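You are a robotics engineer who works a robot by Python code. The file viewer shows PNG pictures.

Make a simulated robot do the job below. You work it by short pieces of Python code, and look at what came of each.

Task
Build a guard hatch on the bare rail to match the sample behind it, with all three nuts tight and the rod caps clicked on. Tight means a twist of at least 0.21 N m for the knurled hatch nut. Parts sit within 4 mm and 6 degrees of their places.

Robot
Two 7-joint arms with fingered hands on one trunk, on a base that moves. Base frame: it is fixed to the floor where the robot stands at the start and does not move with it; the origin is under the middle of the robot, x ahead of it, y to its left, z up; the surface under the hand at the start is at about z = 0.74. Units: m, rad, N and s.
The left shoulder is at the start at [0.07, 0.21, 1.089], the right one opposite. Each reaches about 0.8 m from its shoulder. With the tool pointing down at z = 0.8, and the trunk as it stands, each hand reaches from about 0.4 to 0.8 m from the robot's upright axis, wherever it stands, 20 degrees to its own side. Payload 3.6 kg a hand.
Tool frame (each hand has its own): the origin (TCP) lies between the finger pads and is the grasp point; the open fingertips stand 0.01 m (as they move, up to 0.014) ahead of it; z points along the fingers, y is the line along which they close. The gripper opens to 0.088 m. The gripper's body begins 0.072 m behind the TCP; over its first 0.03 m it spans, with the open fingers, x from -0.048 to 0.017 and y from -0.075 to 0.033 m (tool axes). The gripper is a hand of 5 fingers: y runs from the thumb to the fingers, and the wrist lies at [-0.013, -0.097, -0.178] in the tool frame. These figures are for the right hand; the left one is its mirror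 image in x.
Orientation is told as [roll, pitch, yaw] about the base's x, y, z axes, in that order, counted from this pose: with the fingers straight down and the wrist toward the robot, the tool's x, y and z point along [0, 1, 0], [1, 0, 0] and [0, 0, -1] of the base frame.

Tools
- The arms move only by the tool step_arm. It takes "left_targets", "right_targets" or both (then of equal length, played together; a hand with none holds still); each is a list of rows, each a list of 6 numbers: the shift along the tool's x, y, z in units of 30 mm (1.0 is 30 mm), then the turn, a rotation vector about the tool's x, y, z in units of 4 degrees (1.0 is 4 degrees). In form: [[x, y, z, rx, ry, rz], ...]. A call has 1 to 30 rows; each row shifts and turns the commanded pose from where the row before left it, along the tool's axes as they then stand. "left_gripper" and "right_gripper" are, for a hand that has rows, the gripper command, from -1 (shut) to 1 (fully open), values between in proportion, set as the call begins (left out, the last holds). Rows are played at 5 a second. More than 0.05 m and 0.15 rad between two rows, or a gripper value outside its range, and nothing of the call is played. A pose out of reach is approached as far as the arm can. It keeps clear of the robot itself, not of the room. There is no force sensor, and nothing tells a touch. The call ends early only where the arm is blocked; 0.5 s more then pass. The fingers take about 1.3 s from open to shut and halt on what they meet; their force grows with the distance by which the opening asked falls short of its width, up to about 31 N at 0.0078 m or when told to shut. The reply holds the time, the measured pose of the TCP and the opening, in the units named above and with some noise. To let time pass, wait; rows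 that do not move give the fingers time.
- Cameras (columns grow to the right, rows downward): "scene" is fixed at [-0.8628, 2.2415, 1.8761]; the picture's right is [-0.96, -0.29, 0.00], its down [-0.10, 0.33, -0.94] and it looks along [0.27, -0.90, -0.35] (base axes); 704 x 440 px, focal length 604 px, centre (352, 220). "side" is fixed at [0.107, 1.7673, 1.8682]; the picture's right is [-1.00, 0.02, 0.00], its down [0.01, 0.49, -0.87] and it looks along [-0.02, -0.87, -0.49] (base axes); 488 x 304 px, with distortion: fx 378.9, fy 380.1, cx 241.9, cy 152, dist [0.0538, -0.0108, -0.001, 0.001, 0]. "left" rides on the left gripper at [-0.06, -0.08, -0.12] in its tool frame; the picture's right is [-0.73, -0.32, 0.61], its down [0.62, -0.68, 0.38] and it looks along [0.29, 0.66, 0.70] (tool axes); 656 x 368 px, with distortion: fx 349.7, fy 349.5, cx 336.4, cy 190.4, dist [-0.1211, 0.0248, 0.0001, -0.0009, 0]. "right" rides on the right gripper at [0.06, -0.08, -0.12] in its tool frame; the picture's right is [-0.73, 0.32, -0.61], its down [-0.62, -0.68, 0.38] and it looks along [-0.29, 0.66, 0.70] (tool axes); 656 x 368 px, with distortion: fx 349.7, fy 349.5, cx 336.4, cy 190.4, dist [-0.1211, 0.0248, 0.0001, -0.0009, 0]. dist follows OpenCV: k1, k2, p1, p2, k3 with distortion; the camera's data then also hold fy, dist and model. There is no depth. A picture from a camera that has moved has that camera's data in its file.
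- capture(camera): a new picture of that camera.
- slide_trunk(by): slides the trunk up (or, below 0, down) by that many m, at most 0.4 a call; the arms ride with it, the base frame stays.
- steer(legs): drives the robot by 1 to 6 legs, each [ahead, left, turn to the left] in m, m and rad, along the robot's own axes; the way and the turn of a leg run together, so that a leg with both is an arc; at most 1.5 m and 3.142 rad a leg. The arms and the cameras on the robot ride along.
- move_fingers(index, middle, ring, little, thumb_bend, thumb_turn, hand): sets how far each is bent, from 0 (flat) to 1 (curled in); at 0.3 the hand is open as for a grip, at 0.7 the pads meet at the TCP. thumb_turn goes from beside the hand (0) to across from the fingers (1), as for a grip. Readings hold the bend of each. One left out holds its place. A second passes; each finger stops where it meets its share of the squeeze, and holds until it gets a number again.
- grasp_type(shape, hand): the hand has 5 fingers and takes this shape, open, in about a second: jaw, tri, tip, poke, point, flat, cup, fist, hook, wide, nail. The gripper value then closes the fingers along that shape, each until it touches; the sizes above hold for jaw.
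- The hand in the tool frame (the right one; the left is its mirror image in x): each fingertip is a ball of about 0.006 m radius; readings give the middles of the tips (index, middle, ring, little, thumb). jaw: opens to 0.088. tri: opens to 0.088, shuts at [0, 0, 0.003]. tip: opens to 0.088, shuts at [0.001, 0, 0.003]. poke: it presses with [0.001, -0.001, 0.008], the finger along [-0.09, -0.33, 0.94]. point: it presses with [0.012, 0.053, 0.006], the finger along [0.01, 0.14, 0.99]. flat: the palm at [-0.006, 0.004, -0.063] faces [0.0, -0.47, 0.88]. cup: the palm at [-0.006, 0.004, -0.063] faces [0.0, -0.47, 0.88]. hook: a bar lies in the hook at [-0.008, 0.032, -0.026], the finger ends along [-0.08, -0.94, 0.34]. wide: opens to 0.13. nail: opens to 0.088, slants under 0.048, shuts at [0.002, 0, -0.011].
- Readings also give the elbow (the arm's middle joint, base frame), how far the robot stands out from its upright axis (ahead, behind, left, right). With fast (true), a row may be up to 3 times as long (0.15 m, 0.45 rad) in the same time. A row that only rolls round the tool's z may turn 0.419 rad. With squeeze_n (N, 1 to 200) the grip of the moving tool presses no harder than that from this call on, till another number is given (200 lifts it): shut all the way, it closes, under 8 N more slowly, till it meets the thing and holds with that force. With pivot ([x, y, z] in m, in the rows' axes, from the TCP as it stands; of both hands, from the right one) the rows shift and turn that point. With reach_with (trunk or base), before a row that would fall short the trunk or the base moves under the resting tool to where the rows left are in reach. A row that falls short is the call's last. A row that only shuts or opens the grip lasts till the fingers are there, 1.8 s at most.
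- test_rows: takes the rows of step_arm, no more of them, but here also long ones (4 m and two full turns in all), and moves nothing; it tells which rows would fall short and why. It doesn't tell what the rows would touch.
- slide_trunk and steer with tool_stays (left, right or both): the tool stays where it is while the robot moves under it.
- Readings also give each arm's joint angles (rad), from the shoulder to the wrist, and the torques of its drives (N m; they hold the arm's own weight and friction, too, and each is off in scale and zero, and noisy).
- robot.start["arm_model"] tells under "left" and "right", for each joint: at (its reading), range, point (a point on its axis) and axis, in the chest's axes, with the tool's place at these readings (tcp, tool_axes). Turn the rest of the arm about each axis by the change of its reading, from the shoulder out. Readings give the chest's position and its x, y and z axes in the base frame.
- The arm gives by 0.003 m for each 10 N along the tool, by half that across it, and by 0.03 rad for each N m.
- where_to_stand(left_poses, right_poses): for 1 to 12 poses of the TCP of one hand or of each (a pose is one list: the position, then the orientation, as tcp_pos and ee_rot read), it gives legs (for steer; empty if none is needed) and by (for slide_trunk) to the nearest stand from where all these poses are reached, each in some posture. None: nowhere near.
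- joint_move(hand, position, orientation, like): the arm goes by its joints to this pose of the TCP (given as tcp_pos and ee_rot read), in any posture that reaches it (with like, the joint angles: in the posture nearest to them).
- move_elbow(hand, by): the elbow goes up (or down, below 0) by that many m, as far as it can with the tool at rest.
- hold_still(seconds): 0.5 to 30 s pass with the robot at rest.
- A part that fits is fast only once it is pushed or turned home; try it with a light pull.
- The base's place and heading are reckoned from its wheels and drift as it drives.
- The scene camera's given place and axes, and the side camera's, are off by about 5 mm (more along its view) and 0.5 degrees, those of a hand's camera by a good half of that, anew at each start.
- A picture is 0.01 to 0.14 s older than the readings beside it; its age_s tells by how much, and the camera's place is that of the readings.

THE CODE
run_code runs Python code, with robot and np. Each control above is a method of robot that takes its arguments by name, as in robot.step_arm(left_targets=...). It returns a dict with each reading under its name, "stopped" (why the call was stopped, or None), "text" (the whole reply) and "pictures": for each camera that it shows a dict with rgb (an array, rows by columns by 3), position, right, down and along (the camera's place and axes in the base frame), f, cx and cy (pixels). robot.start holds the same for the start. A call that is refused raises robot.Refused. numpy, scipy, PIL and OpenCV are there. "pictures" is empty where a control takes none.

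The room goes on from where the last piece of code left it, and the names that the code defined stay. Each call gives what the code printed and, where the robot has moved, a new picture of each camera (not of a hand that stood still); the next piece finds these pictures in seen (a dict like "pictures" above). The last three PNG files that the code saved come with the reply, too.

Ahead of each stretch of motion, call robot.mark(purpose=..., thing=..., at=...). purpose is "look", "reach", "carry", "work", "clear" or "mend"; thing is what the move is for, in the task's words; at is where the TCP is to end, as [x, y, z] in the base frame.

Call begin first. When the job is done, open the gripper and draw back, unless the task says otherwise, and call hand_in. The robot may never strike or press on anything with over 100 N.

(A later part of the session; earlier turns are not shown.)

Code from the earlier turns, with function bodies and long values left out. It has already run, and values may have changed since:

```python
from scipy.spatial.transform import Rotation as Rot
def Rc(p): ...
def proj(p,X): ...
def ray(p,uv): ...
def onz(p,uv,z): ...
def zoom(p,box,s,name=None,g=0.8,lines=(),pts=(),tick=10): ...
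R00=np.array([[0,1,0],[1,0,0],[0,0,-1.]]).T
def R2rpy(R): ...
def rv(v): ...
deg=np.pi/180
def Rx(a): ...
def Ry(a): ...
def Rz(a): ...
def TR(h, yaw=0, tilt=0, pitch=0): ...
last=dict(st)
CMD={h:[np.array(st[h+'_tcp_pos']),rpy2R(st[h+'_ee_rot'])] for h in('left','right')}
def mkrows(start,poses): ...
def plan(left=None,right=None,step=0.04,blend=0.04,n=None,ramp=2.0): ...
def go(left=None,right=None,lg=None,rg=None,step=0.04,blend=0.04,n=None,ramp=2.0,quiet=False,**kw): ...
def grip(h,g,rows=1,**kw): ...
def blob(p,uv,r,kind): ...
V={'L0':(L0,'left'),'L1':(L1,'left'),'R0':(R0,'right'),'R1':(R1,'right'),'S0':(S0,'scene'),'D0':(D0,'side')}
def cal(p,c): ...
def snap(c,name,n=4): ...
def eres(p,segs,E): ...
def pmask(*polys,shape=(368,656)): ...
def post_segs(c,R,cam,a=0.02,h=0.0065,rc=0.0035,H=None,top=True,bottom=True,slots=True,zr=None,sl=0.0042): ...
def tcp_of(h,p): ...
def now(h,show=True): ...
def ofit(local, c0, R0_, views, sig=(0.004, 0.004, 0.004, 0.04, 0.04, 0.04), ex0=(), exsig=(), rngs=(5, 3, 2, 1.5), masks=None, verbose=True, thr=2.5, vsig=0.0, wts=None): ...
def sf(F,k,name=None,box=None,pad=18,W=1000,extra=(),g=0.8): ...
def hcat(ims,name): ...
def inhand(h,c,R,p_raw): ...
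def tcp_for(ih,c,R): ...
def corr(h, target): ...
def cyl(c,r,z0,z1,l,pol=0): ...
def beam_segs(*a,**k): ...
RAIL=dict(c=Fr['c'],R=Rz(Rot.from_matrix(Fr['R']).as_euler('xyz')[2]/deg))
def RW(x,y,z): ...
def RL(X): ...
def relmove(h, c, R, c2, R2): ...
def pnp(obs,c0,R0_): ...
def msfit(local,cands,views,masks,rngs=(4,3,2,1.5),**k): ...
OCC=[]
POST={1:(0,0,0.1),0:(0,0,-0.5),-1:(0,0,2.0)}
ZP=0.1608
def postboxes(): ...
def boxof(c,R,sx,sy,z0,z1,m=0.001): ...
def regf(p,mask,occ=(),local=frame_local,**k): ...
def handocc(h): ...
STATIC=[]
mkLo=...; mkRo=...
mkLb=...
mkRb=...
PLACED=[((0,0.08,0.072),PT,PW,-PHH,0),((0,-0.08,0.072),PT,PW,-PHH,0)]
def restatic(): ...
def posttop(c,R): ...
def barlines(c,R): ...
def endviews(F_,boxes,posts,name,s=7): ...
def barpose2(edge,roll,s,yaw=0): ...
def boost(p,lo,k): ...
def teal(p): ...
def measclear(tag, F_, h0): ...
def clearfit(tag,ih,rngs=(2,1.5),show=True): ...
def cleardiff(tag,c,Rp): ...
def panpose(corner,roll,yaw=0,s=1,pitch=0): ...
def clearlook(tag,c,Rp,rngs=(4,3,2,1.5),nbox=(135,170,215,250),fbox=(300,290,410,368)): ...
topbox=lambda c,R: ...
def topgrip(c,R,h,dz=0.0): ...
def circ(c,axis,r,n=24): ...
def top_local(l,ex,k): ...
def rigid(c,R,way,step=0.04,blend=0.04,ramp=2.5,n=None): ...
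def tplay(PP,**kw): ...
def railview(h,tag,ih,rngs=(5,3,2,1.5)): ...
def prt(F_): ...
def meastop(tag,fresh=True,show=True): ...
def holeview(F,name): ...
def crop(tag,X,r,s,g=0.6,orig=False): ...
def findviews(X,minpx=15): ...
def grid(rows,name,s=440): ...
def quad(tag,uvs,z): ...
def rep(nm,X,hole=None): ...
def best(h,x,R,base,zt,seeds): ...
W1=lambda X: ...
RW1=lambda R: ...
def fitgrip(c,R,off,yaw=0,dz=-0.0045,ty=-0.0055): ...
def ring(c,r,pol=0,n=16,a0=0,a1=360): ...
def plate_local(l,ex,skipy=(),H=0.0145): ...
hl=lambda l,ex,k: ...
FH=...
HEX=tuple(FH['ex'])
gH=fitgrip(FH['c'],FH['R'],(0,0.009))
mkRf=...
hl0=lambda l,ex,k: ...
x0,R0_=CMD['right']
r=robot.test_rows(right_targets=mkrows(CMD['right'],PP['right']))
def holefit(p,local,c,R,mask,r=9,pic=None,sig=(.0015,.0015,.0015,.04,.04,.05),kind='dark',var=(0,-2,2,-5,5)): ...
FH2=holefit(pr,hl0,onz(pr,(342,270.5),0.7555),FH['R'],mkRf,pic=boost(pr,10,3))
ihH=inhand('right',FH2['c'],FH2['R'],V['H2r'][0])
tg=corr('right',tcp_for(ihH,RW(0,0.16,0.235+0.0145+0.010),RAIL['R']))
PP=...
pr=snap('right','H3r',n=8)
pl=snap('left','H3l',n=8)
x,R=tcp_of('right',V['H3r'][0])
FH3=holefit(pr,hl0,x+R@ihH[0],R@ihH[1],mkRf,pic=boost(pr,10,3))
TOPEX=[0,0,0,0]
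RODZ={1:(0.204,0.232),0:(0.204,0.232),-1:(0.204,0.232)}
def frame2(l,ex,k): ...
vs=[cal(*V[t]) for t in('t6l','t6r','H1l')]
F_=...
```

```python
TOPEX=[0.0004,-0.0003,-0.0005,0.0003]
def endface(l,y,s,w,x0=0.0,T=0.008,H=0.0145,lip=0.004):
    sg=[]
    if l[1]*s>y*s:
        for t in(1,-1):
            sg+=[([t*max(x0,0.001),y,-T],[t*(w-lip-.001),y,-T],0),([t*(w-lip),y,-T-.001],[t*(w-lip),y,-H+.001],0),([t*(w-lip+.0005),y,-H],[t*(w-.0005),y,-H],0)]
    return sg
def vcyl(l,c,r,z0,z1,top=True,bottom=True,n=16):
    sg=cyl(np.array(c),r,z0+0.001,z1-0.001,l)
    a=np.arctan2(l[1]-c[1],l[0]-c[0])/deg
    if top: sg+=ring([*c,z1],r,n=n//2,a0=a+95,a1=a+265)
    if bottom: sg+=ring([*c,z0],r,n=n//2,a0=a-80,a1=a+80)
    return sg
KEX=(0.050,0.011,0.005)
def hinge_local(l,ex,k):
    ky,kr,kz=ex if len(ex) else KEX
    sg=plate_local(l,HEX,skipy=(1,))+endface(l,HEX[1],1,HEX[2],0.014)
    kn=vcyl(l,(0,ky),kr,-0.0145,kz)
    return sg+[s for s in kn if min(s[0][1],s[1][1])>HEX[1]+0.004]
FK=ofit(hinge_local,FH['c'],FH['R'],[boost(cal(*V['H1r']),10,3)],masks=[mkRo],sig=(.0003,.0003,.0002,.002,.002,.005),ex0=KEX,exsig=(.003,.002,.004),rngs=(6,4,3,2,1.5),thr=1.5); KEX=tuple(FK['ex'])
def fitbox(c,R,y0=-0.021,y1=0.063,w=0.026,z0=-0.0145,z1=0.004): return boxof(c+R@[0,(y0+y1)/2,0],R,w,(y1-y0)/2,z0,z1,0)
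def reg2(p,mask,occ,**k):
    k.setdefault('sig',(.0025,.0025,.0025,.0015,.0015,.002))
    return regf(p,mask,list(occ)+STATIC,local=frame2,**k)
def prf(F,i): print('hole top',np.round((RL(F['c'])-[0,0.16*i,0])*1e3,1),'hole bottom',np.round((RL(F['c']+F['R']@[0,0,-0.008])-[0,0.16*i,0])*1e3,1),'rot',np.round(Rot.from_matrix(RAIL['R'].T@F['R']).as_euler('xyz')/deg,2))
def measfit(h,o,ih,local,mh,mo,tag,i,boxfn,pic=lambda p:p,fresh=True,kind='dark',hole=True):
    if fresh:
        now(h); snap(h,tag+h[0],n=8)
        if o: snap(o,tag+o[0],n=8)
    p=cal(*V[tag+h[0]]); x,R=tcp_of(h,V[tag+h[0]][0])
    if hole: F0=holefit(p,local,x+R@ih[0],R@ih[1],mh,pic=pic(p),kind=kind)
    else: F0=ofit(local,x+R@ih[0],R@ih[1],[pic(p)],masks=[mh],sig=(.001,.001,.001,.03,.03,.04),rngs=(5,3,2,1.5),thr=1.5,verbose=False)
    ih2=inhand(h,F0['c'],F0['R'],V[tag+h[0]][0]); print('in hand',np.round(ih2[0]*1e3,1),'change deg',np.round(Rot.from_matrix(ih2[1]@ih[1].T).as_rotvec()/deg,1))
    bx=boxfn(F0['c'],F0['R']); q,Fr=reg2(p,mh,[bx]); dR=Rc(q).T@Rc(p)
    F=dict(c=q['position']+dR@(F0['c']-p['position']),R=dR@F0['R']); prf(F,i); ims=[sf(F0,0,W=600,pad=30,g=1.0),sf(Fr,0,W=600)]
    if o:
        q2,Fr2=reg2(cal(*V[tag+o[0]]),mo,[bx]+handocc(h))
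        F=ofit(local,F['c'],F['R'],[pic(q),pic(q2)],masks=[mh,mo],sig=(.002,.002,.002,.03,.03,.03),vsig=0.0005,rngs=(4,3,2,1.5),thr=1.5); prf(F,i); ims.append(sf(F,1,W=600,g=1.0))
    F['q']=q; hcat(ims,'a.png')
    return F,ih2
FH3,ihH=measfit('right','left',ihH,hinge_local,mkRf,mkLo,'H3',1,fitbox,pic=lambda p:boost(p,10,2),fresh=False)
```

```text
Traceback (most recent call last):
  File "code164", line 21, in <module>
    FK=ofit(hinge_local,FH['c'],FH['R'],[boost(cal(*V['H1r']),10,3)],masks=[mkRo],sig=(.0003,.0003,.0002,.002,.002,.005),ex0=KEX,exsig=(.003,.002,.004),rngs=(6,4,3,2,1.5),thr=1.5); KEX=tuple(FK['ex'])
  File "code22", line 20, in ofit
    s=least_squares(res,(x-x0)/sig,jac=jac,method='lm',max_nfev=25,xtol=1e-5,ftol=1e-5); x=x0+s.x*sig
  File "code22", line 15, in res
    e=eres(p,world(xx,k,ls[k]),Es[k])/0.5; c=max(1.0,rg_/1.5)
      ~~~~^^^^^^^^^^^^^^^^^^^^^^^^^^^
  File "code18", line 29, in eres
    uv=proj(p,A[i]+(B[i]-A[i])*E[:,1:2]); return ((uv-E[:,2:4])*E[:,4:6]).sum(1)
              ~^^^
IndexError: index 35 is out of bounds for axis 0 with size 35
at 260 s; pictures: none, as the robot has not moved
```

```python
def hinge_local(l,ex,k):
    ky,kr,kz=ex if len(ex) else KEX
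    sg=plate_local(l,HEX,skipy=(1,))+endface(l,HEX[1],1,HEX[2],0.014)
    kn=vcyl(l,(0,ky),kr,-0.0145,kz); k0=vcyl(l,(0,0.05),0.011,-0.0145,0.005)
    return sg+[s for s,s0 in zip(kn,k0) if min(s0[0][1],s0[1][1])>0.044]
FK=ofit(hinge_local,FH['c'],FH['R'],[boost(cal(*V['H1r']),10,3)],masks=[mkRo],sig=(.0003,.0003,.0002,.002,.002,.005),ex0=KEX,exsig=(.003,.002,.004),rngs=(6,4,3,2,1.5),thr=1.5); KEX=tuple(FK['ex']); sf(FK,0,'b.png',W=600,g=1.0)
def fitbox(c,R,y0=-0.021,y1=0.063,w=0.026,z0=-0.0145,z1=0.004): return boxof(c+R@[0,(y0+y1)/2,0],R,w,(y1-y0)/2,z0,z1,0)
def reg2(p,mask,occ,**k):
    k.setdefault('sig',(.0025,.0025,.0025,.0015,.0015,.002))
    return regf(p,mask,list(occ)+STATIC,local=frame2,**k)
def prf(F,i): print('hole top',np.round((RL(F['c'])-[0,0.16*i,0])*1e3,1),'hole bottom',np.round((RL(F['c']+F['R']@[0,0,-0.008])-[0,0.16*i,0])*1e3,1),'rot',np.round(Rot.from_matrix(RAIL['R'].T@F['R']).as_euler('xyz')/deg,2))
def measfit(h,o,ih,local,mh,mo,tag,i,boxfn,pic=lambda p:p,fresh=True,kind='dark',hole=True):
    if fresh:
        now(h); snap(h,tag+h[0],n=8)
        if o: snap(o,tag+o[0],n=8)
    p=cal(*V[tag+h[0]]); x,R=tcp_of(h,V[tag+h[0]][0])
    if hole: F0=holefit(p,local,x+R@ih[0],R@ih[1],mh,pic=pic(p),kind=kind)
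    else: F0=ofit(local,x+R@ih[0],R@ih[1],[pic(p)],masks=[mh],sig=(.001,.001,.001,.03,.03,.04),rngs=(5,3,2,1.5),thr=1.5,verbose=False)
    ih2=inhand(h,F0['c'],F0['R'],V[tag+h[0]][0]); print('in hand',np.round(ih2[0]*1e3,1),'change deg',np.round(Rot.from_matrix(ih2[1]@ih[1].T).as_rotvec()/deg,1))
    bx=boxfn(F0['c'],F0['R']); q,Fr=reg2(p,mh,[bx]); dR=Rc(q).T@Rc(p)
    F=dict(c=q['position']+dR@(F0['c']-p['position']),R=dR@F0['R']); prf(F,i); ims=[sf(F0,0,W=600,pad=30,g=1.0),sf(Fr,0,W=600)]
    if o:
        q2,Fr2=reg2(cal(*V[tag+o[0]]),mo,[bx]+handocc(h))
        F=ofit(local,F['c'],F['R'],[pic(q),pic(q2)],masks=[mh,mo],sig=(.002,.002,.002,.03,.03,.03),vsig=0.0005,rngs=(4,3,2,1.5),thr=1.5); prf(F,i); ims.append(sf(F,1,W=600,g=1.0))
    F['q']=q; hcat(ims,'a.png')
    return F,ih2
FH3,ihH=measfit('right','left',ihH,hinge_local,mkRf,mkLo,'H3',1,fitbox,pic=lambda p:boost(p,10,2),fresh=False)
```

```text
c [ 0.3542 -0.1771  0.7555] rot deg [-0.01  0.05 34.52] ex [0.0486 0.0114 0.0036] | sd mm [0.12 0.11 0.18] deg [0.11 0.11 0.18] [0.37 0.28 0.9 ] [(221, 0.22)] 
scores [126, 124, 126, 63, 140]
hole px [343.79 267.04] fit px [342.87 267.36] n 166 res 0.15
in hand [-9.  -2.  -2.4] change deg [-1.1 -1.6  0.2]
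c [ 0.4764 -0.0063  0.7871] rot deg [-0.   -0.05 -0.26] ex [] | sd mm [0.42 0.24 0.84] deg [0.07 0.07 0.1 ] [] [(299, 0.28)] 
hole top [  1.2   2.5 259.6] hole bottom [  1.3   2.2 251.6] rot [-1.76 -0.87  0.05]
c [ 0.4763 -0.0062  0.7887] rot deg [ 0.03 -0.03 -0.21] ex [] | sd mm [0.33 0.5  0.97] deg [0.08 0.07 0.09] [] [(319, 0.3)] 
c [0.4776 0.1552 1.0477] rot deg [-2.45 -0.9  -0.59] ex [] | sd mm [0.42 0.45 0.56] deg [0.55 0.36 0.29] [] [(171, 0.24), (100, 0.58)] ('voff', array([ 0.1, -0.2,  0.4, -0.1,  0.3, -0.5]))
hole top [  1.    2.7 259.2] hole bottom [  1.1   2.4 251.2] rot [-2.45 -0.9  -0.3 ]
at 260 s; pictures: b.png, a.png
```

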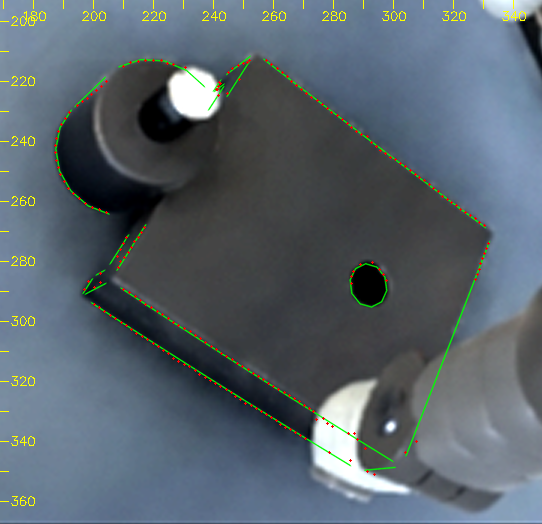

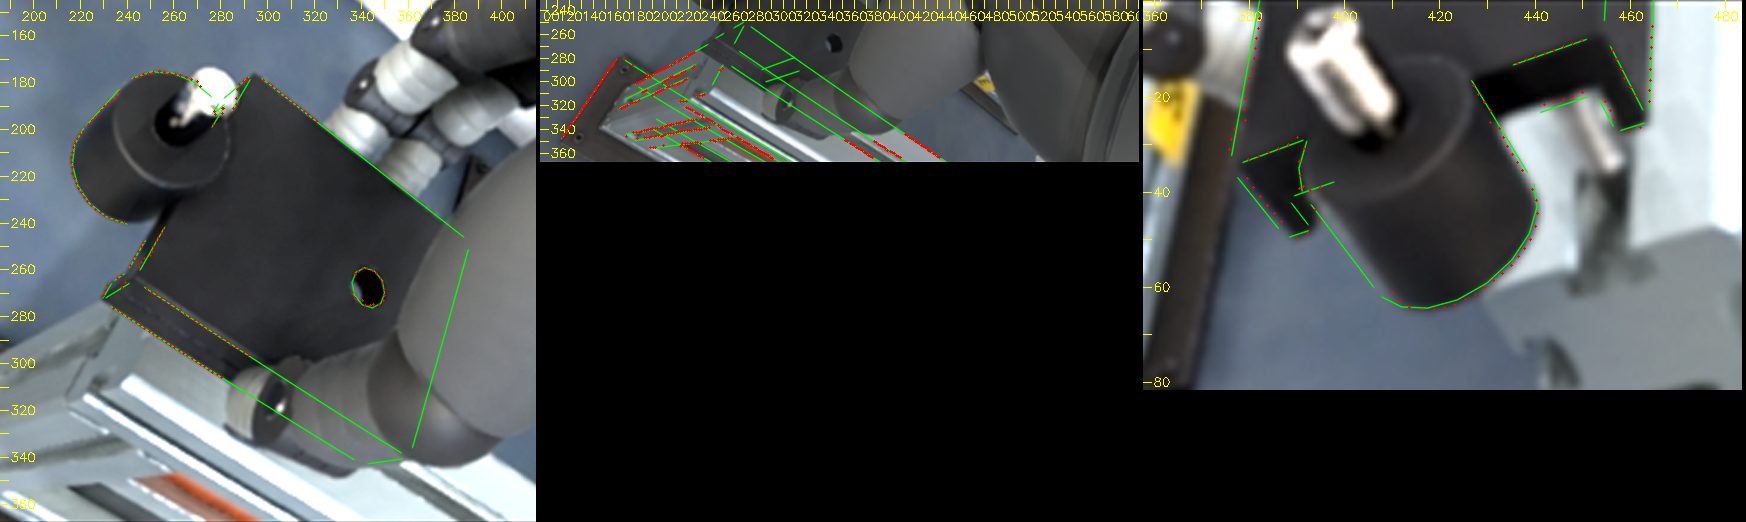

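```python
t=relmove('right',FH3['c'],Rx(0.3)@FH3['R'],RW(0,0.16,0.246),RAIL['R'])
tplay(plan(right=[t],n=3))
FH3,ihH=measfit('right','left',ihH,hinge_local,mkRf,mkLo,'H4',1,fitbox,pic=lambda p:boost(p,10,2))
```

```text
t 262.3 chest [-0.0104, 0.0009, 1.2722]
right pos [0.48   0.1593 1.0311] rpy [ 2.   0.1 -1.4] w 0.0416 | meas-cmd mm [-1.2 -0.2 -1.9] deg [-0.08 -0.12 -0.29] q [1.593, -0.129, -1.792, 1.47, 0.958, -1.389, 1.761] elb [0.3545, -0.1443, 1.2743]
right cam-implied [0.4809 0.1593 1.0315] -cmd mm [-0.3 -0.2 -1.5] deg [-0.18  0.01 -0.22]
scores [109, 112, 108, 60, 112]
hole px [344.92 266.96] fit px [344.94 266.69] n 147 res 0.35
in hand [-9.8 -1.1 -2.6] change deg [ 2.9  0.8 -2.1]
c [ 0.4771 -0.0076  0.7878] rot deg [-0.04 -0.03 -0.28] ex [] | sd mm [0.42 0.25 0.81] deg [0.07 0.07 0.1 ] [] [(319, 0.36)] 
hole top [  1.9  -3.1 246. ] hole bottom [  1.5  -2.9 238. ] rot [1.29 2.9  2.28]
c [ 0.4755 -0.0068  0.7893] rot deg [ 0.03 -0.02 -0.22] ex [] | sd mm [0.37 0.59 1.25] deg [0.08 0.07 0.09] [] [(311, 0.3)] 
c [0.4778 0.1498 1.0344] rot deg [-1.82  3.07 -0.34] ex [] | sd mm [0.43 0.44 0.58] deg [0.56 0.44 0.29] [] [(171, 0.33), (105, 0.49)] ('voff', array([ 0.1, -0.1,  0.3, -0.2,  0.1, -0.3]))
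hole top [  1.3  -2.6 245.9] hole bottom [  0.8  -2.8 237.9] rot [-1.82  3.07 -0.06]
at 262 s; pictures: scene, right, side, a.png
```

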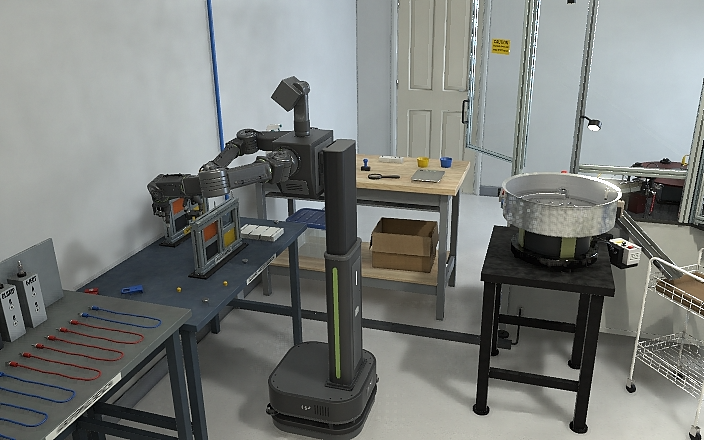

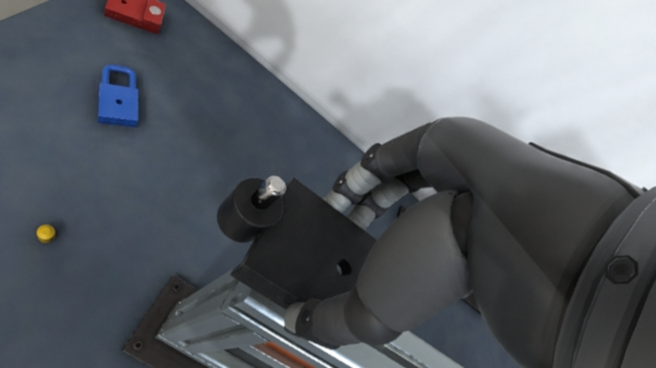

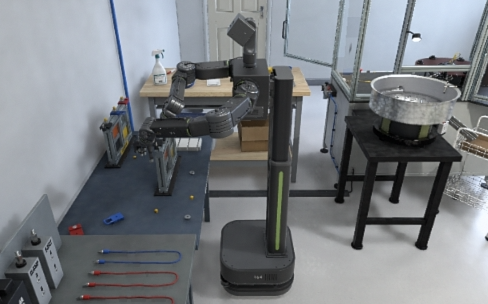

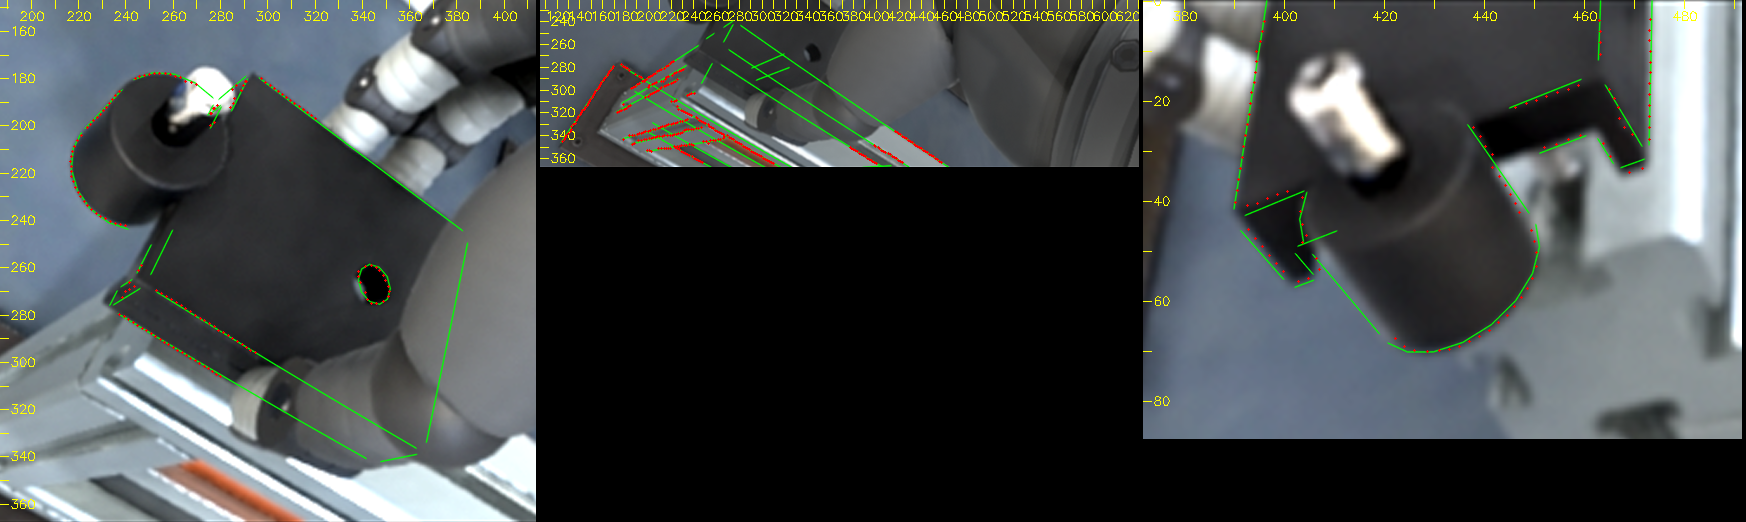

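```python
ihH3=inhand('right',FH2['c'],FH2['R'],V['H2r'][0]); ihH=(np.array([-0.0095,-0.0018,-0.0025]),Ry(-2.2)@ihH3[1])
x,R=CMD['right']
tplay({'right':[(x+[-0.0007,0.0021,-0.0003],R)]})
FH3,ihH=measfit('right','left',ihH,hinge_local,mkRf,mkLo,'H5',1,fitbox,pic=lambda p:boost(p,20,3.5))
```

```text
t 263.1 chest [-0.0105, 0.0009, 1.2722]
right pos [0.4781 0.1614 1.0306] rpy [ 2.   0.1 -1.4] w 0.0416 | meas-cmd mm [-2.4 -0.2 -2.1] deg [-0.08 -0.12 -0.29] q [1.593, -0.134, -1.791, 1.468, 0.958, -1.393, 1.761] elb [0.3554, -0.1416, 1.2737]
right cam-implied [0.4785 0.1606 1.0315] -cmd mm [-2.1 -0.9 -1.1] deg [-0.09  0.01 -0.18]
scores [112, 106, 112, 63, 111]
hole px [344.9  266.92] fit px [344.57 267.03] n 170 res 0.36
in hand [-9.4 -1.7 -3.2] change deg [ 2.1 -1.4  0.1]
c [ 0.4757 -0.0074  0.7878] rot deg [-0.02 -0.02 -0.27] ex [] | sd mm [0.42 0.24 0.78] deg [0.07 0.07 0.1 ] [] [(309, 0.27)] 
hole top [  0.2  -1.5 246.6] hole bottom [ -0.3  -1.7 238.6] rot [-1.46  3.25  0.18]
c [ 0.4758 -0.0072  0.7885] rot deg [ 0.02 -0.02 -0.2 ] ex [] | sd mm [0.4  0.66 1.48] deg [0.08 0.07 0.09] [] [(304, 0.29)] 
c [0.4765 0.1511 1.0354] rot deg [-2.84  3.23 -0.77] ex [] | sd mm [0.45 0.45 0.61] deg [0.65 0.42 0.34] [] [(153, 0.28), (108, 0.54)] ('voff', array([ 0. , -0. ,  0.2, -0.1,  0. , -0.2]))
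hole top [ -0.1  -1.3 246.9] hole bottom [ -0.5  -1.7 238.9] rot [-2.84  3.23 -0.49]
at 263 s; pictures: scene, side, a.png
```

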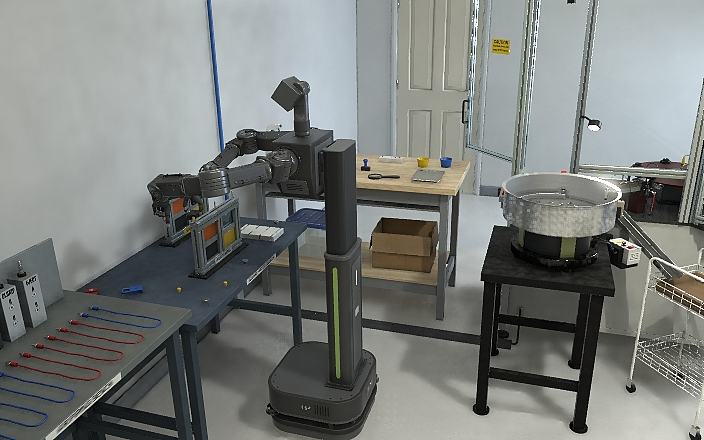

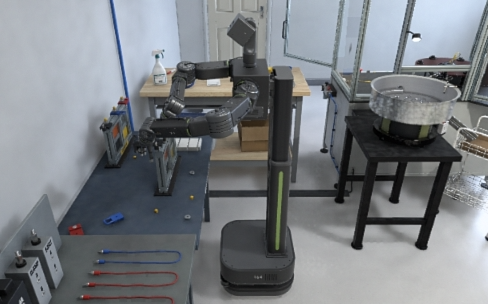

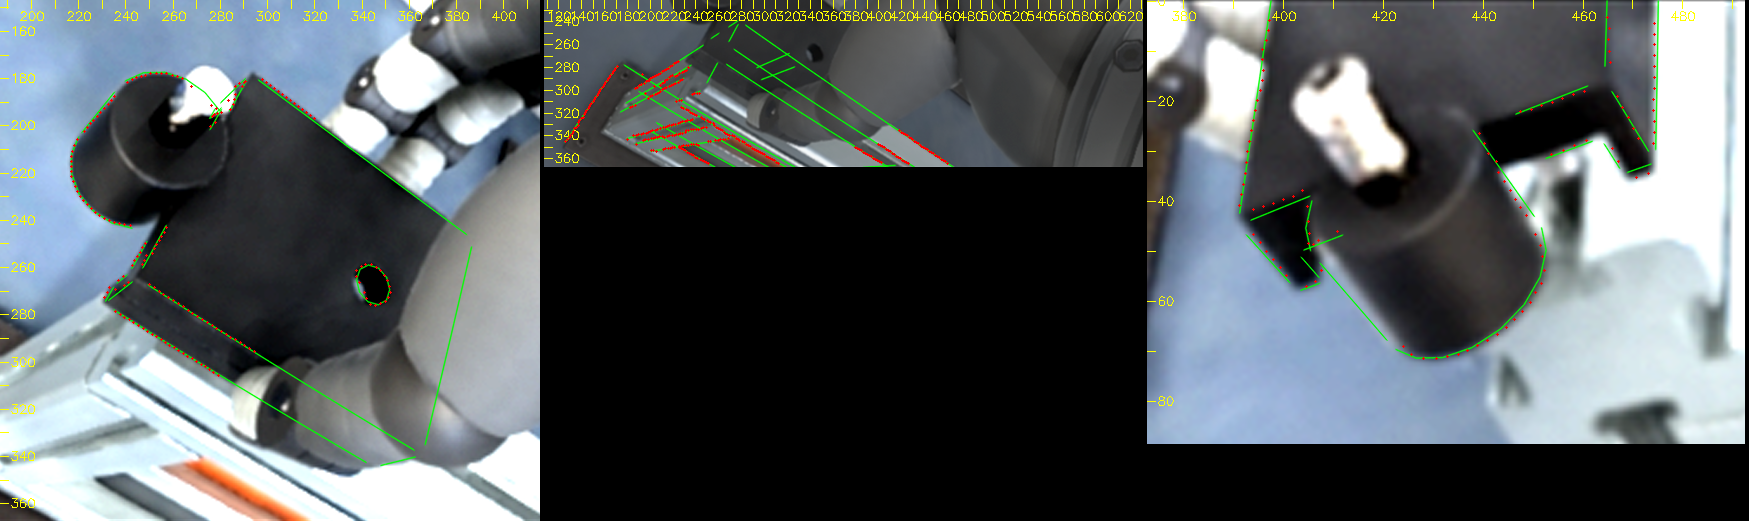

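```python
print(last['right_fingertips']); tq=np.array(last['right_joint torques'])
Rm=RAIL['R']@Rx(-2.0)@Ry(2.6)@Rz(-0.2)
cb=FH3['c']+FH3['R']@[0,0,-0.008]
ws=[relmove('right',cb,Rm,RW(0,0.16+0.0001,z),RAIL['R']) for z in(0.2378,0.2355,0.2325,0.2295,0.2265)]
tplay({'right':ws}); print(np.round(np.array(last['right_joint torques'])-tq,2),last['right_fingertips'])
FH3,ihH=measfit('right','left',ihH,hinge_local,mkRf,mkLo,'H6',1,fitbox,pic=lambda p:boost(p,20,3.5),hole=False)
```

```text
[[0.0072, 0.0257, 0.0035], [-0.0086, 0.0262, 0.0025], [-0.0212, -0.0026, -0.055], [-0.0306, -0.0049, -0.0593], [-0.0007, -0.0308, 0.0032]]
t 264.5 chest [-0.012, 0.0013, 1.2687]
right pos [0.4799 0.1624 1.023 ] rpy [ 4.  -2.7 -1. ] w 0.0416 | meas-cmd mm [-0.9 -0.8  2.2] deg [-0.18 -0.35 -0.04] q [1.543, -0.117, -1.773, 1.497, 0.848, -1.4, 1.791] elb [0.353, -0.1474, 1.2535]
[-1.96 -1.48 -2.31  0.07  0.46  0.25  0.04] [[0.0072, 0.0257, 0.0035], [-0.008, 0.0251, 0.0025], [-0.0212, -0.0026, -0.055], [-0.0306, -0.0049, -0.0593], [-0.0011, -0.0309, 0.002]]
right cam-implied [0.4799 0.1628 1.0224] -cmd mm [-0.8 -0.4  1.6] deg [-0.25 -0.31 -0.07]
in hand [-9.7 -2.8 -2.5] change deg [-1.8 -2.5 -0.2]
c [ 0.4762 -0.0077  0.7863] rot deg [-0.01 -0.04 -0.28] ex [] | sd mm [0.48 0.23 0.7 ] deg [0.07 0.08 0.1 ] [] [(288, 0.27)] 
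hole top [  0.1   0.7 237.9] hole bottom [  0.3   0.4 229.9] rot [-2.22 -1.36  0.56]
c [ 0.4757 -0.007   0.7885] rot deg [ 0.02 -0.02 -0.2 ] ex [] | sd mm [0.4  0.66 1.47] deg [0.08 0.07 0.09] [] [(306, 0.33)] 
c [0.4768 0.1535 1.0264] rot deg [-7.16 -1.38  0.12] ex [] | sd mm [0.46 0.49 0.75] deg [0.79 0.61 0.32] [] [(134, 0.59), (88, 0.78)] ('voff', array([-0.2,  0.3, -0.2,  0.2, -0.2,  0.2]))
hole top [  0.3   1.  238. ] hole bottom [  0.5   0.  230.1] rot [-7.16 -1.38  0.4 ]
at 264 s; pictures: scene, right, side, a.png
```

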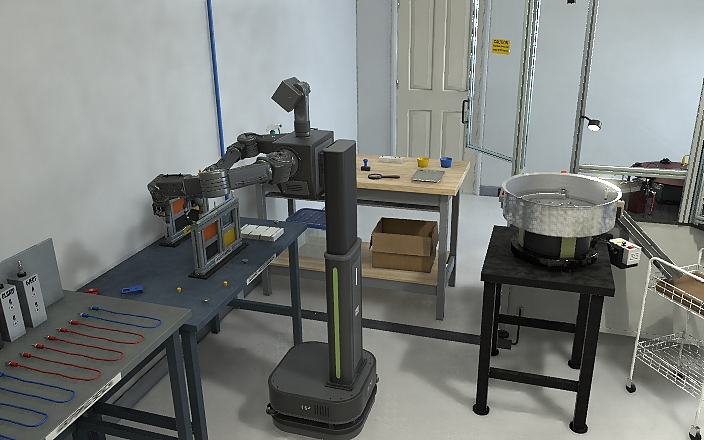

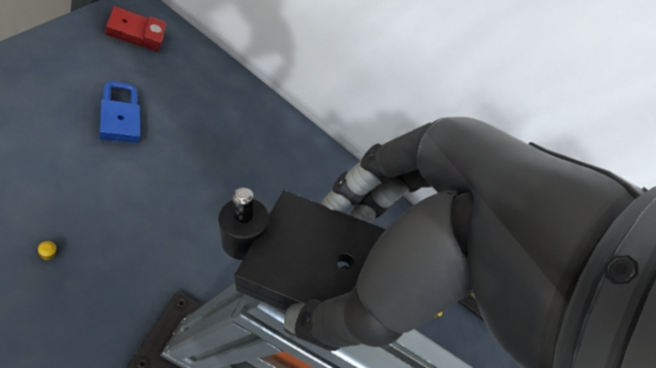

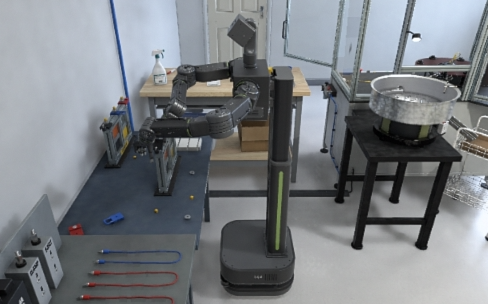

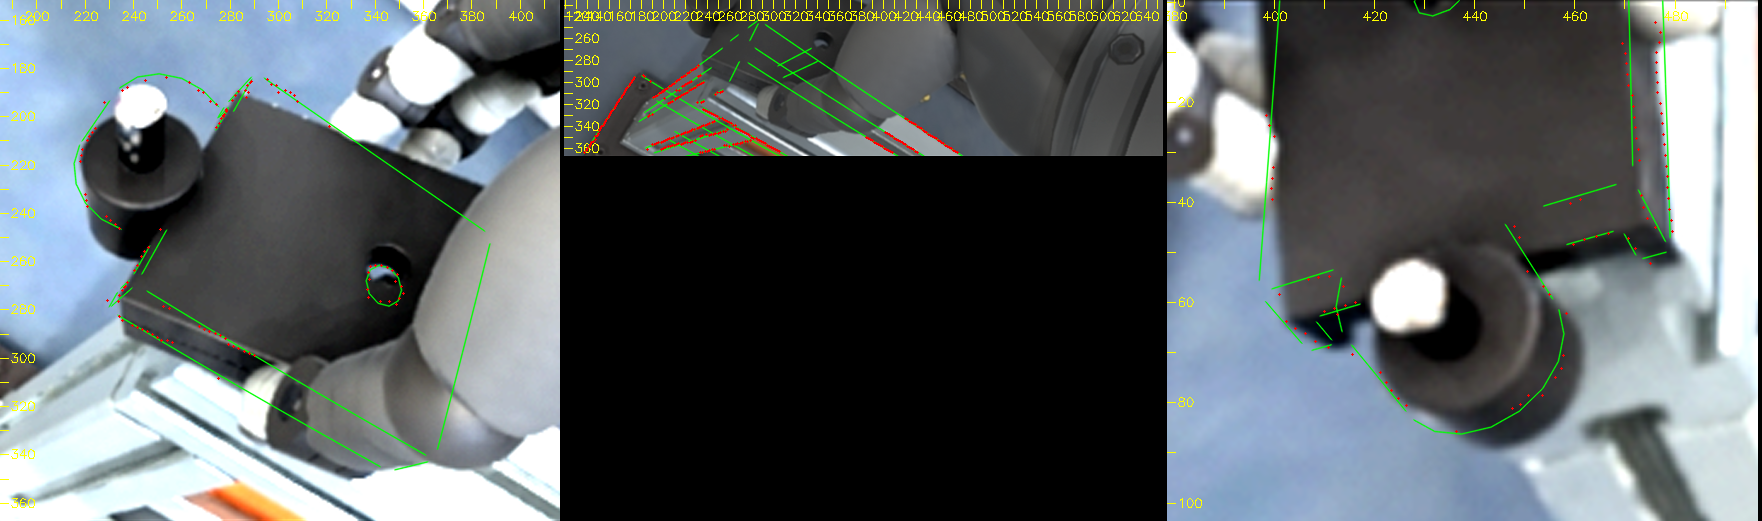

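```python
q=FH3['q']; ql=FH3['views'][1]; pl=cal(*V['H6l']); ql,_=reg2(pl,mkLo,[fitbox(FH3['c'],FH3['R'])]+handocc('right'))
w=HEX[2]; y1=HEX[1]
c2,R2=pnp([(q,(0,0,0),(344.5,260.7)),(q,(w,y1,0),(283.5,191)),(q,(-w,y1,0),(235,273)),(q,(-w,y1,-0.0145),(236.5,291)),(ql,(w,y1,0),(402.5,63.5)),(ql,(-w,y1,0),(473,45))],FH3['c'],RAIL['R']@Rx(-20))
FH4=ofit(hinge_local,c2,R2,[boost(q,20,3.5),boost(ql,20,3.5)],masks=[mkRf,mkLo],sig=(.002,.002,.002,.05,.05,.05),vsig=0.0005,rngs=(3,2,1.5),thr=1.5); prf(FH4,1)
print('rod tip in hinge frame',np.round(FH4['R'].T@(RW(0,0.16,0.235)-FH4['c'])*1e3,1))
rod=[circ(RW(0,0.16,0.235),[0,0,1],0.0023),circ(RW(0,0.16,0.234),[0,0,1],0.003),[RW(0,0.16,0.2),RW(0,0.16,0.235)]]
hcat([sf(FH4,0,W=700,g=1.0),sf(FH4,1,W=600,g=1.0)],'a.png')
hcat([zoom(boost(q,20,3),(325,240,365,280),15,g=1.0),zoom(boost(q,20,3),(325,240,365,280),15,g=1.0,lines=rod),zoom(boost(ql,20,3),(410,0,455,40),14,g=1.0,lines=rod)],'b.png')
zoom(boost(q,10,2),(200,140,420,368),4.5,'c.png',g=0.9)
```

```text
c [ 0.4758 -0.0071  0.7884] rot deg [ 0.02 -0.02 -0.2 ] ex [] | sd mm [0.4  0.66 1.47] deg [0.08 0.07 0.09] [] [(307, 0.33)] 
pnp res [ 1.3 -0.   0.2  1.  -0.8  0.8 -0.4 -1.1 -1.3  1.3  0.6 -0.4]
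c [0.4773 0.1561 1.0316] rot deg [-25.46  -0.86  -0.93] ex [] | sd mm [0.47 0.49 0.68] deg [0.68 0.4  0.41] [] [(135, 0.37), (119, 0.47)] ('voff', array([ 0.1,  0.2,  0.3, -0.1, -0.2, -0.3]))
hole top [  0.7   3.7 243.1] hole bottom [  0.8   0.3 235.9] rot [-25.46  -0.86  -0.65]
rod tip in hinge frame [-0.8  0.1 -8.9]
at 264 s; pictures: a.png, b.png, c.png
```

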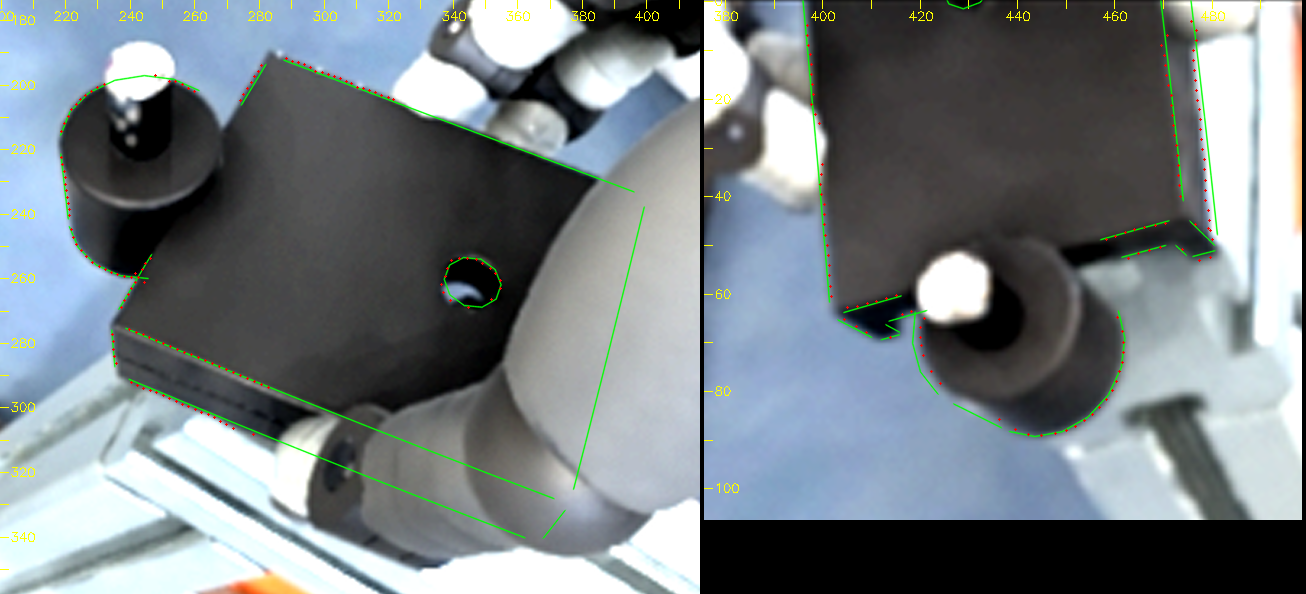

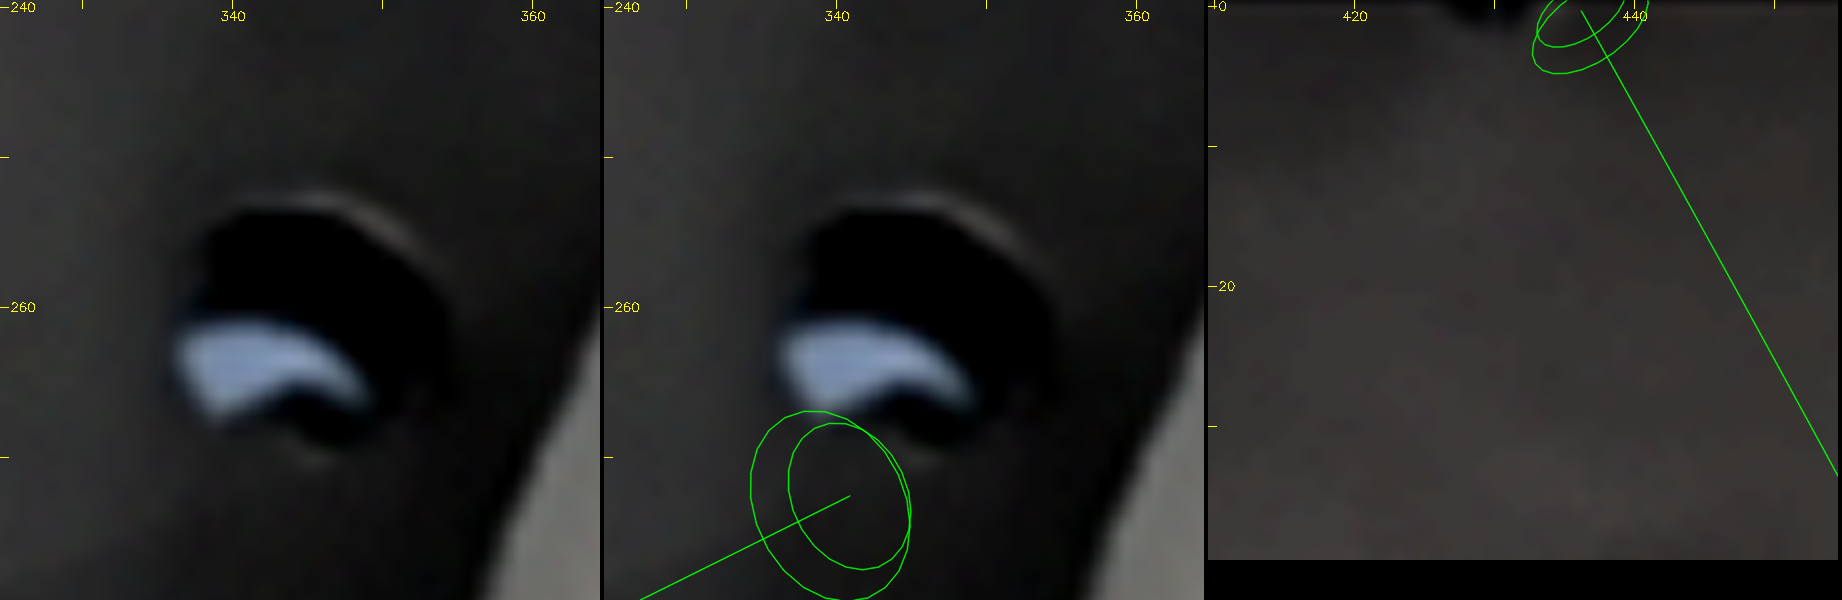

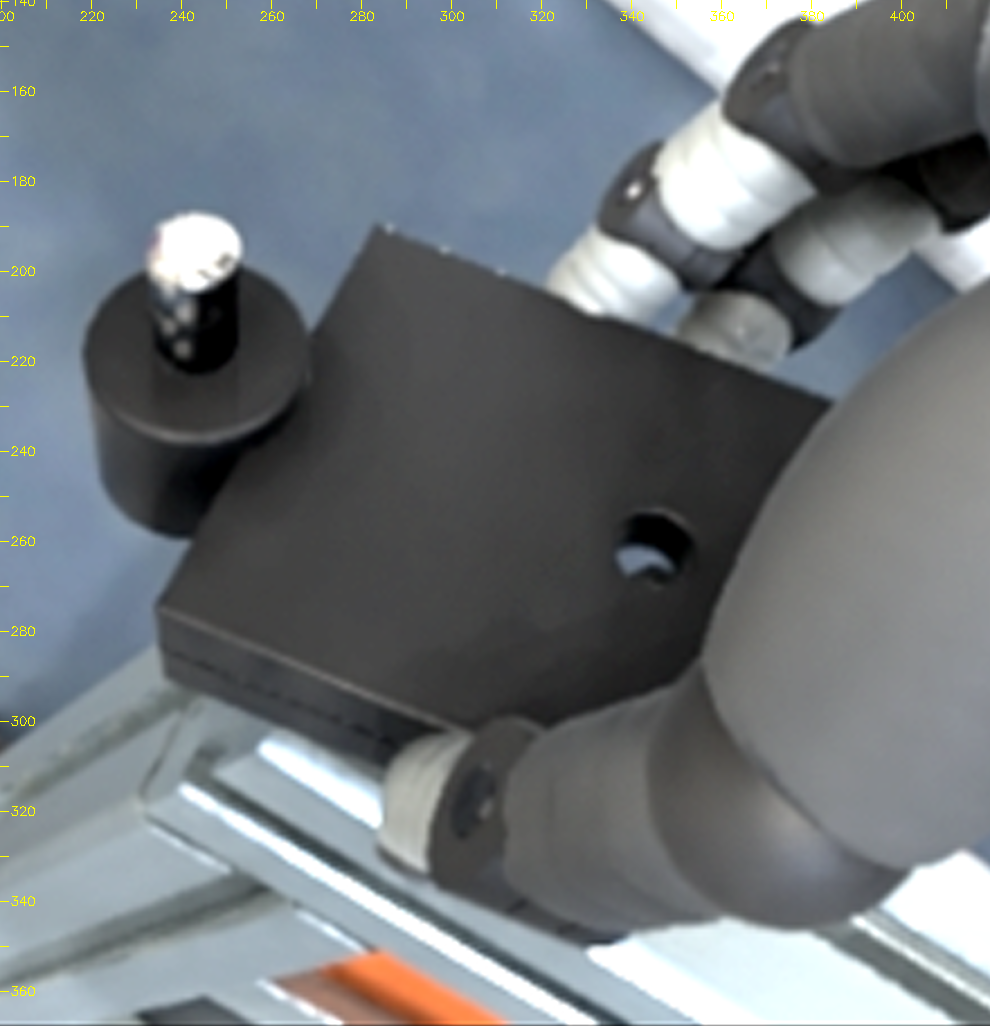

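```python
robot.mark(purpose='mend',thing='black hinge',at=RW(0,0.169,0.243).tolist())
xm,Rm_=now('right',False); ihH=inhand('right',FH4['c']+(cal(*V['H6r'])['position']-q['position']),FH4['R'],V['H6r'][0])
Pv=FH4['c']+FH4['R']@[0,0,-0.008]; x,R=CMD['right']; x=x+[0,0,0.003]
ws=[(Pv+Rx(a)@(x-Pv),Rx(a)@R) for a in(3,8,13,17)]
tplay({'right':ws}); print(np.round(np.array(last['right_joint torques'])-tq,2),last['right_fingertips'])
def hingelook(tag,tilts,ih):
    now('right'); p=snap('right',tag+'r',n=8); pl=snap('left',tag+'l',n=8)
    x,R=tcp_of('right',V[tag+'r'][0]); c,Rf=x+R@ih[0],R@ih[1]; bx=fitbox(c,Rf)
    q,_=reg2(p,mkRf,[bx]); ql,_=reg2(pl,mkLo,[bx]+handocc('right')); dR=Rc(q).T@Rc(p)
    pv=x+R@[0,0,0.003]; cs=[]
    for a in tilts:
        Q=rv(R[:,1]*a*deg); cs.append((q['position']+dR@(pv+Q@(c-pv)-p['position']),dR@Q@Rf))
    F=msfit(hinge_local,cs,[boost(q,20,3.5),boost(ql,20,3.5)],[mkRf,mkLo],sig=(.002,.002,.002,.05,.05,.05),vsig=0.0005,rngs=(5,3,2,1.5),thr=1.5); prf(F,1)
    print('rod tip in hinge frame',np.round(F['R'].T@(RW(0,0.16,0.235)-F['c'])*1e3,1))
    uv=proj(q,F['c'])[0]; b=(uv[0]-20,uv[1]-20,uv[0]+20,uv[1]+20)
    hcat([sf(F,0,W=600,g=1.0),sf(F,1,W=500,g=1.0),zoom(boost(q,20,3),b,12,g=1.0,lines=rod)],'a.png')
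    return F,inhand('right',p['position']+dR.T@(F['c']+F['voff'][0]-q['position']),dR.T@F['R'],V[tag+'r'][0])
FH5,ihH=hingelook('H7',(0,4,8,12,16),ihH)
```

```text
t 265.6 chest [-0.0121, 0.0014, 1.2661]
right pos [0.4804 0.163  1.0287] rpy [21.  -1.9 -1.7] w 0.0416 | meas-cmd mm [-0.4  0.1  1.8] deg [-0.16  0.02 -0.09] q [1.51, 0.047, -1.761, 1.674, 0.714, -1.21, 2.004] elb [0.3623, -0.2002, 1.2398]
[-1.   -0.47 -0.96  0.54  0.28 -0.02 -0.02] [[0.0072, 0.0257, 0.0035], [-0.008, 0.0251, 0.0025], [-0.0212, -0.0026, -0.055], [-0.0306, -0.0049, -0.0593], [0.0006, -0.0312, 0.002]]
right cam-implied [0.4796 0.1649 1.0274] -cmd mm [-1.1  2.   0.5] deg [-0.24 -0.03 -0.07]
c [ 0.4749 -0.0053  0.7886] rot deg [ 0.   -0.02 -0.31] ex [] | sd mm [0.62 0.26 0.94] deg [0.08 0.08 0.1 ] [] [(172, 0.23)] 
c [ 0.4758 -0.0071  0.7883] rot deg [ 0.02 -0.03 -0.2 ] ex [] | sd mm [0.41 0.67 1.51] deg [0.08 0.07 0.09] [] [(300, 0.32)] 
scores [189, 188, 189, 186, 148]
hole top [  0.9   1.6 244.7] hole bottom [  0.9   0.8 236.8] rot [-6.19 -0.37 -0.74]
rod tip in hinge frame [-0.9 -0.6 -9.8]
at 266 s; pictures: scene, right, side, a.png
```

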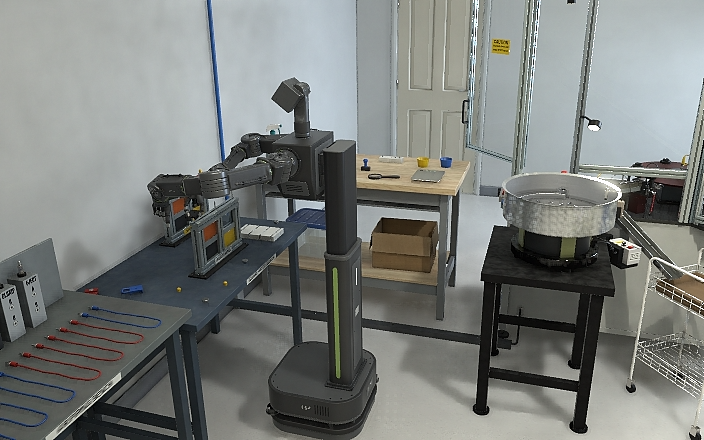

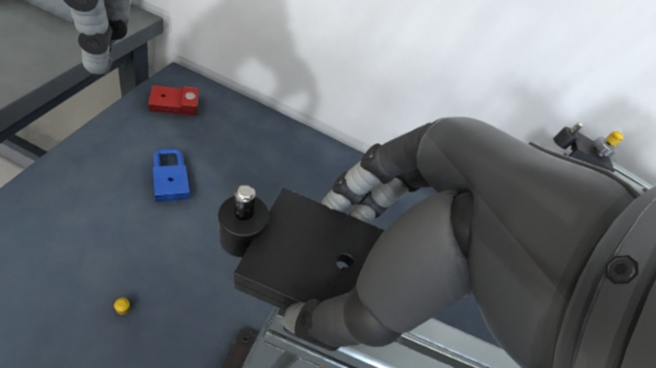

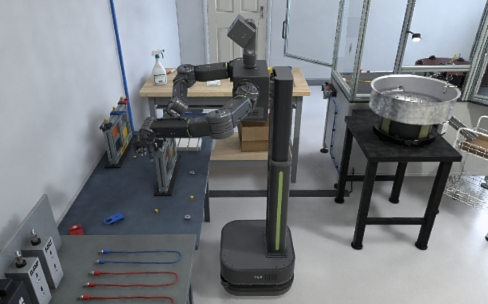

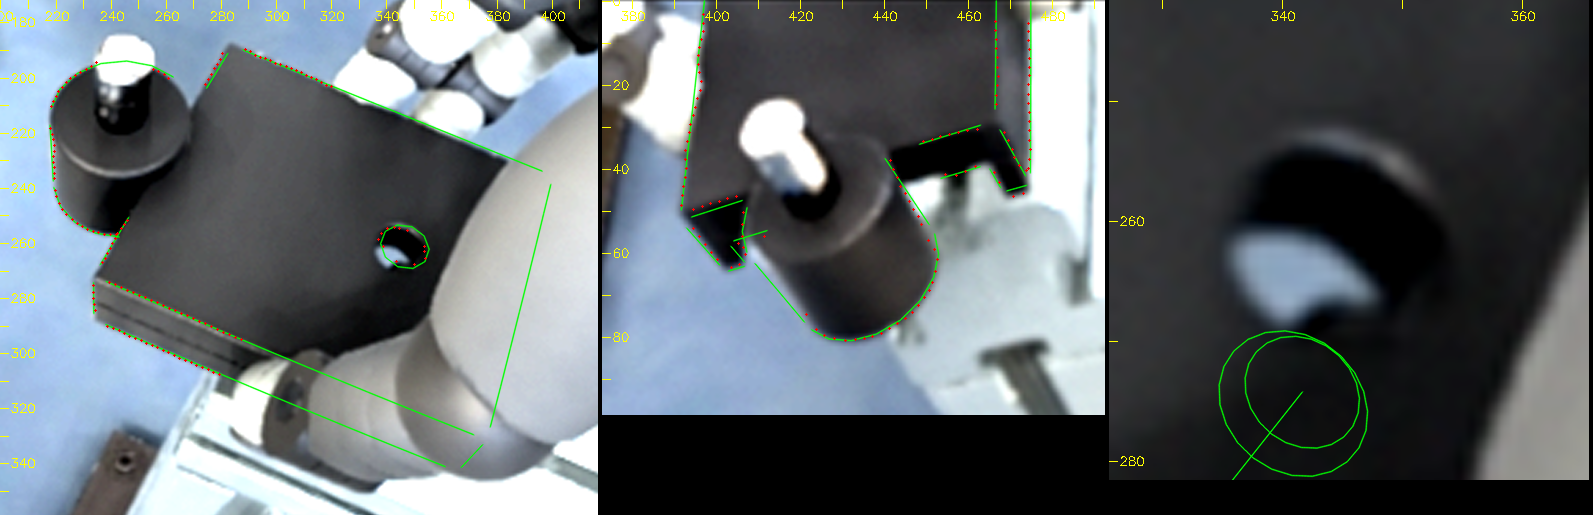

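```python
FH6,ihH6=hingelook('H8',[0,-3,3],ihH)
print(last.keys())
print({k:last[k] for k in last if 'torq' in k}); print(tq)
```

```text
right cam-implied [0.4796 0.1649 1.0274] -cmd mm [-1.1  2.   0.5] deg [-0.24 -0.03 -0.07]
c [ 0.4749 -0.0053  0.7886] rot deg [ 0.   -0.02 -0.31] ex [] | sd mm [0.62 0.26 0.94] deg [0.08 0.08 0.1 ] [] [(174, 0.22)] 
c [ 0.4758 -0.0071  0.7883] rot deg [ 0.02 -0.02 -0.2 ] ex [] | sd mm [0.41 0.67 1.51] deg [0.08 0.07 0.09] [] [(302, 0.31)] 
scores [192, 199, 187]
hole top [  0.7   1.7 245.2] hole bottom [  0.8   0.8 237.2] rot [-6.7  -0.33 -0.87]
rod tip in hinge frame [ -0.8  -0.5 -10.3]
dict_keys(['stopped', 'text', 'time_s', 'left_tcp_pos', 'left_ee_rot', 'left_width', 'left_shape', 'left_bend', 'left_fingertips', 'left_joint angles', 'left_joint torques', 'left_elbow', 'right_tcp_pos', 'right_ee_rot', 'right_width', 'right_shape', 'right_bend', 'right_fingertips', 'right_joint angles', 'right_joint torques', 'right_elbow', 'trunk travel left (down, up)', 'robot x, y, heading', 'stands out', 'chest position', 'chest axes', 'pictures', 'arm_model', "left joints allow a turn about the tool's z of", "right joints allow a turn about the tool's z of", 'stopped in row 7 (right hand)'])
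{'left_joint torques': [12.44, -2.55, 6.46, -0.21, 0.22, 0.27, -0.02], 'right_joint torques': [8.13, 0.02, 6.42, 0.19, -0.22, -0.01, 0.03]}
[ 9.13  0.49  7.38 -0.35 -0.5   0.01  0.05]
at 266 s; pictures: a.png
```

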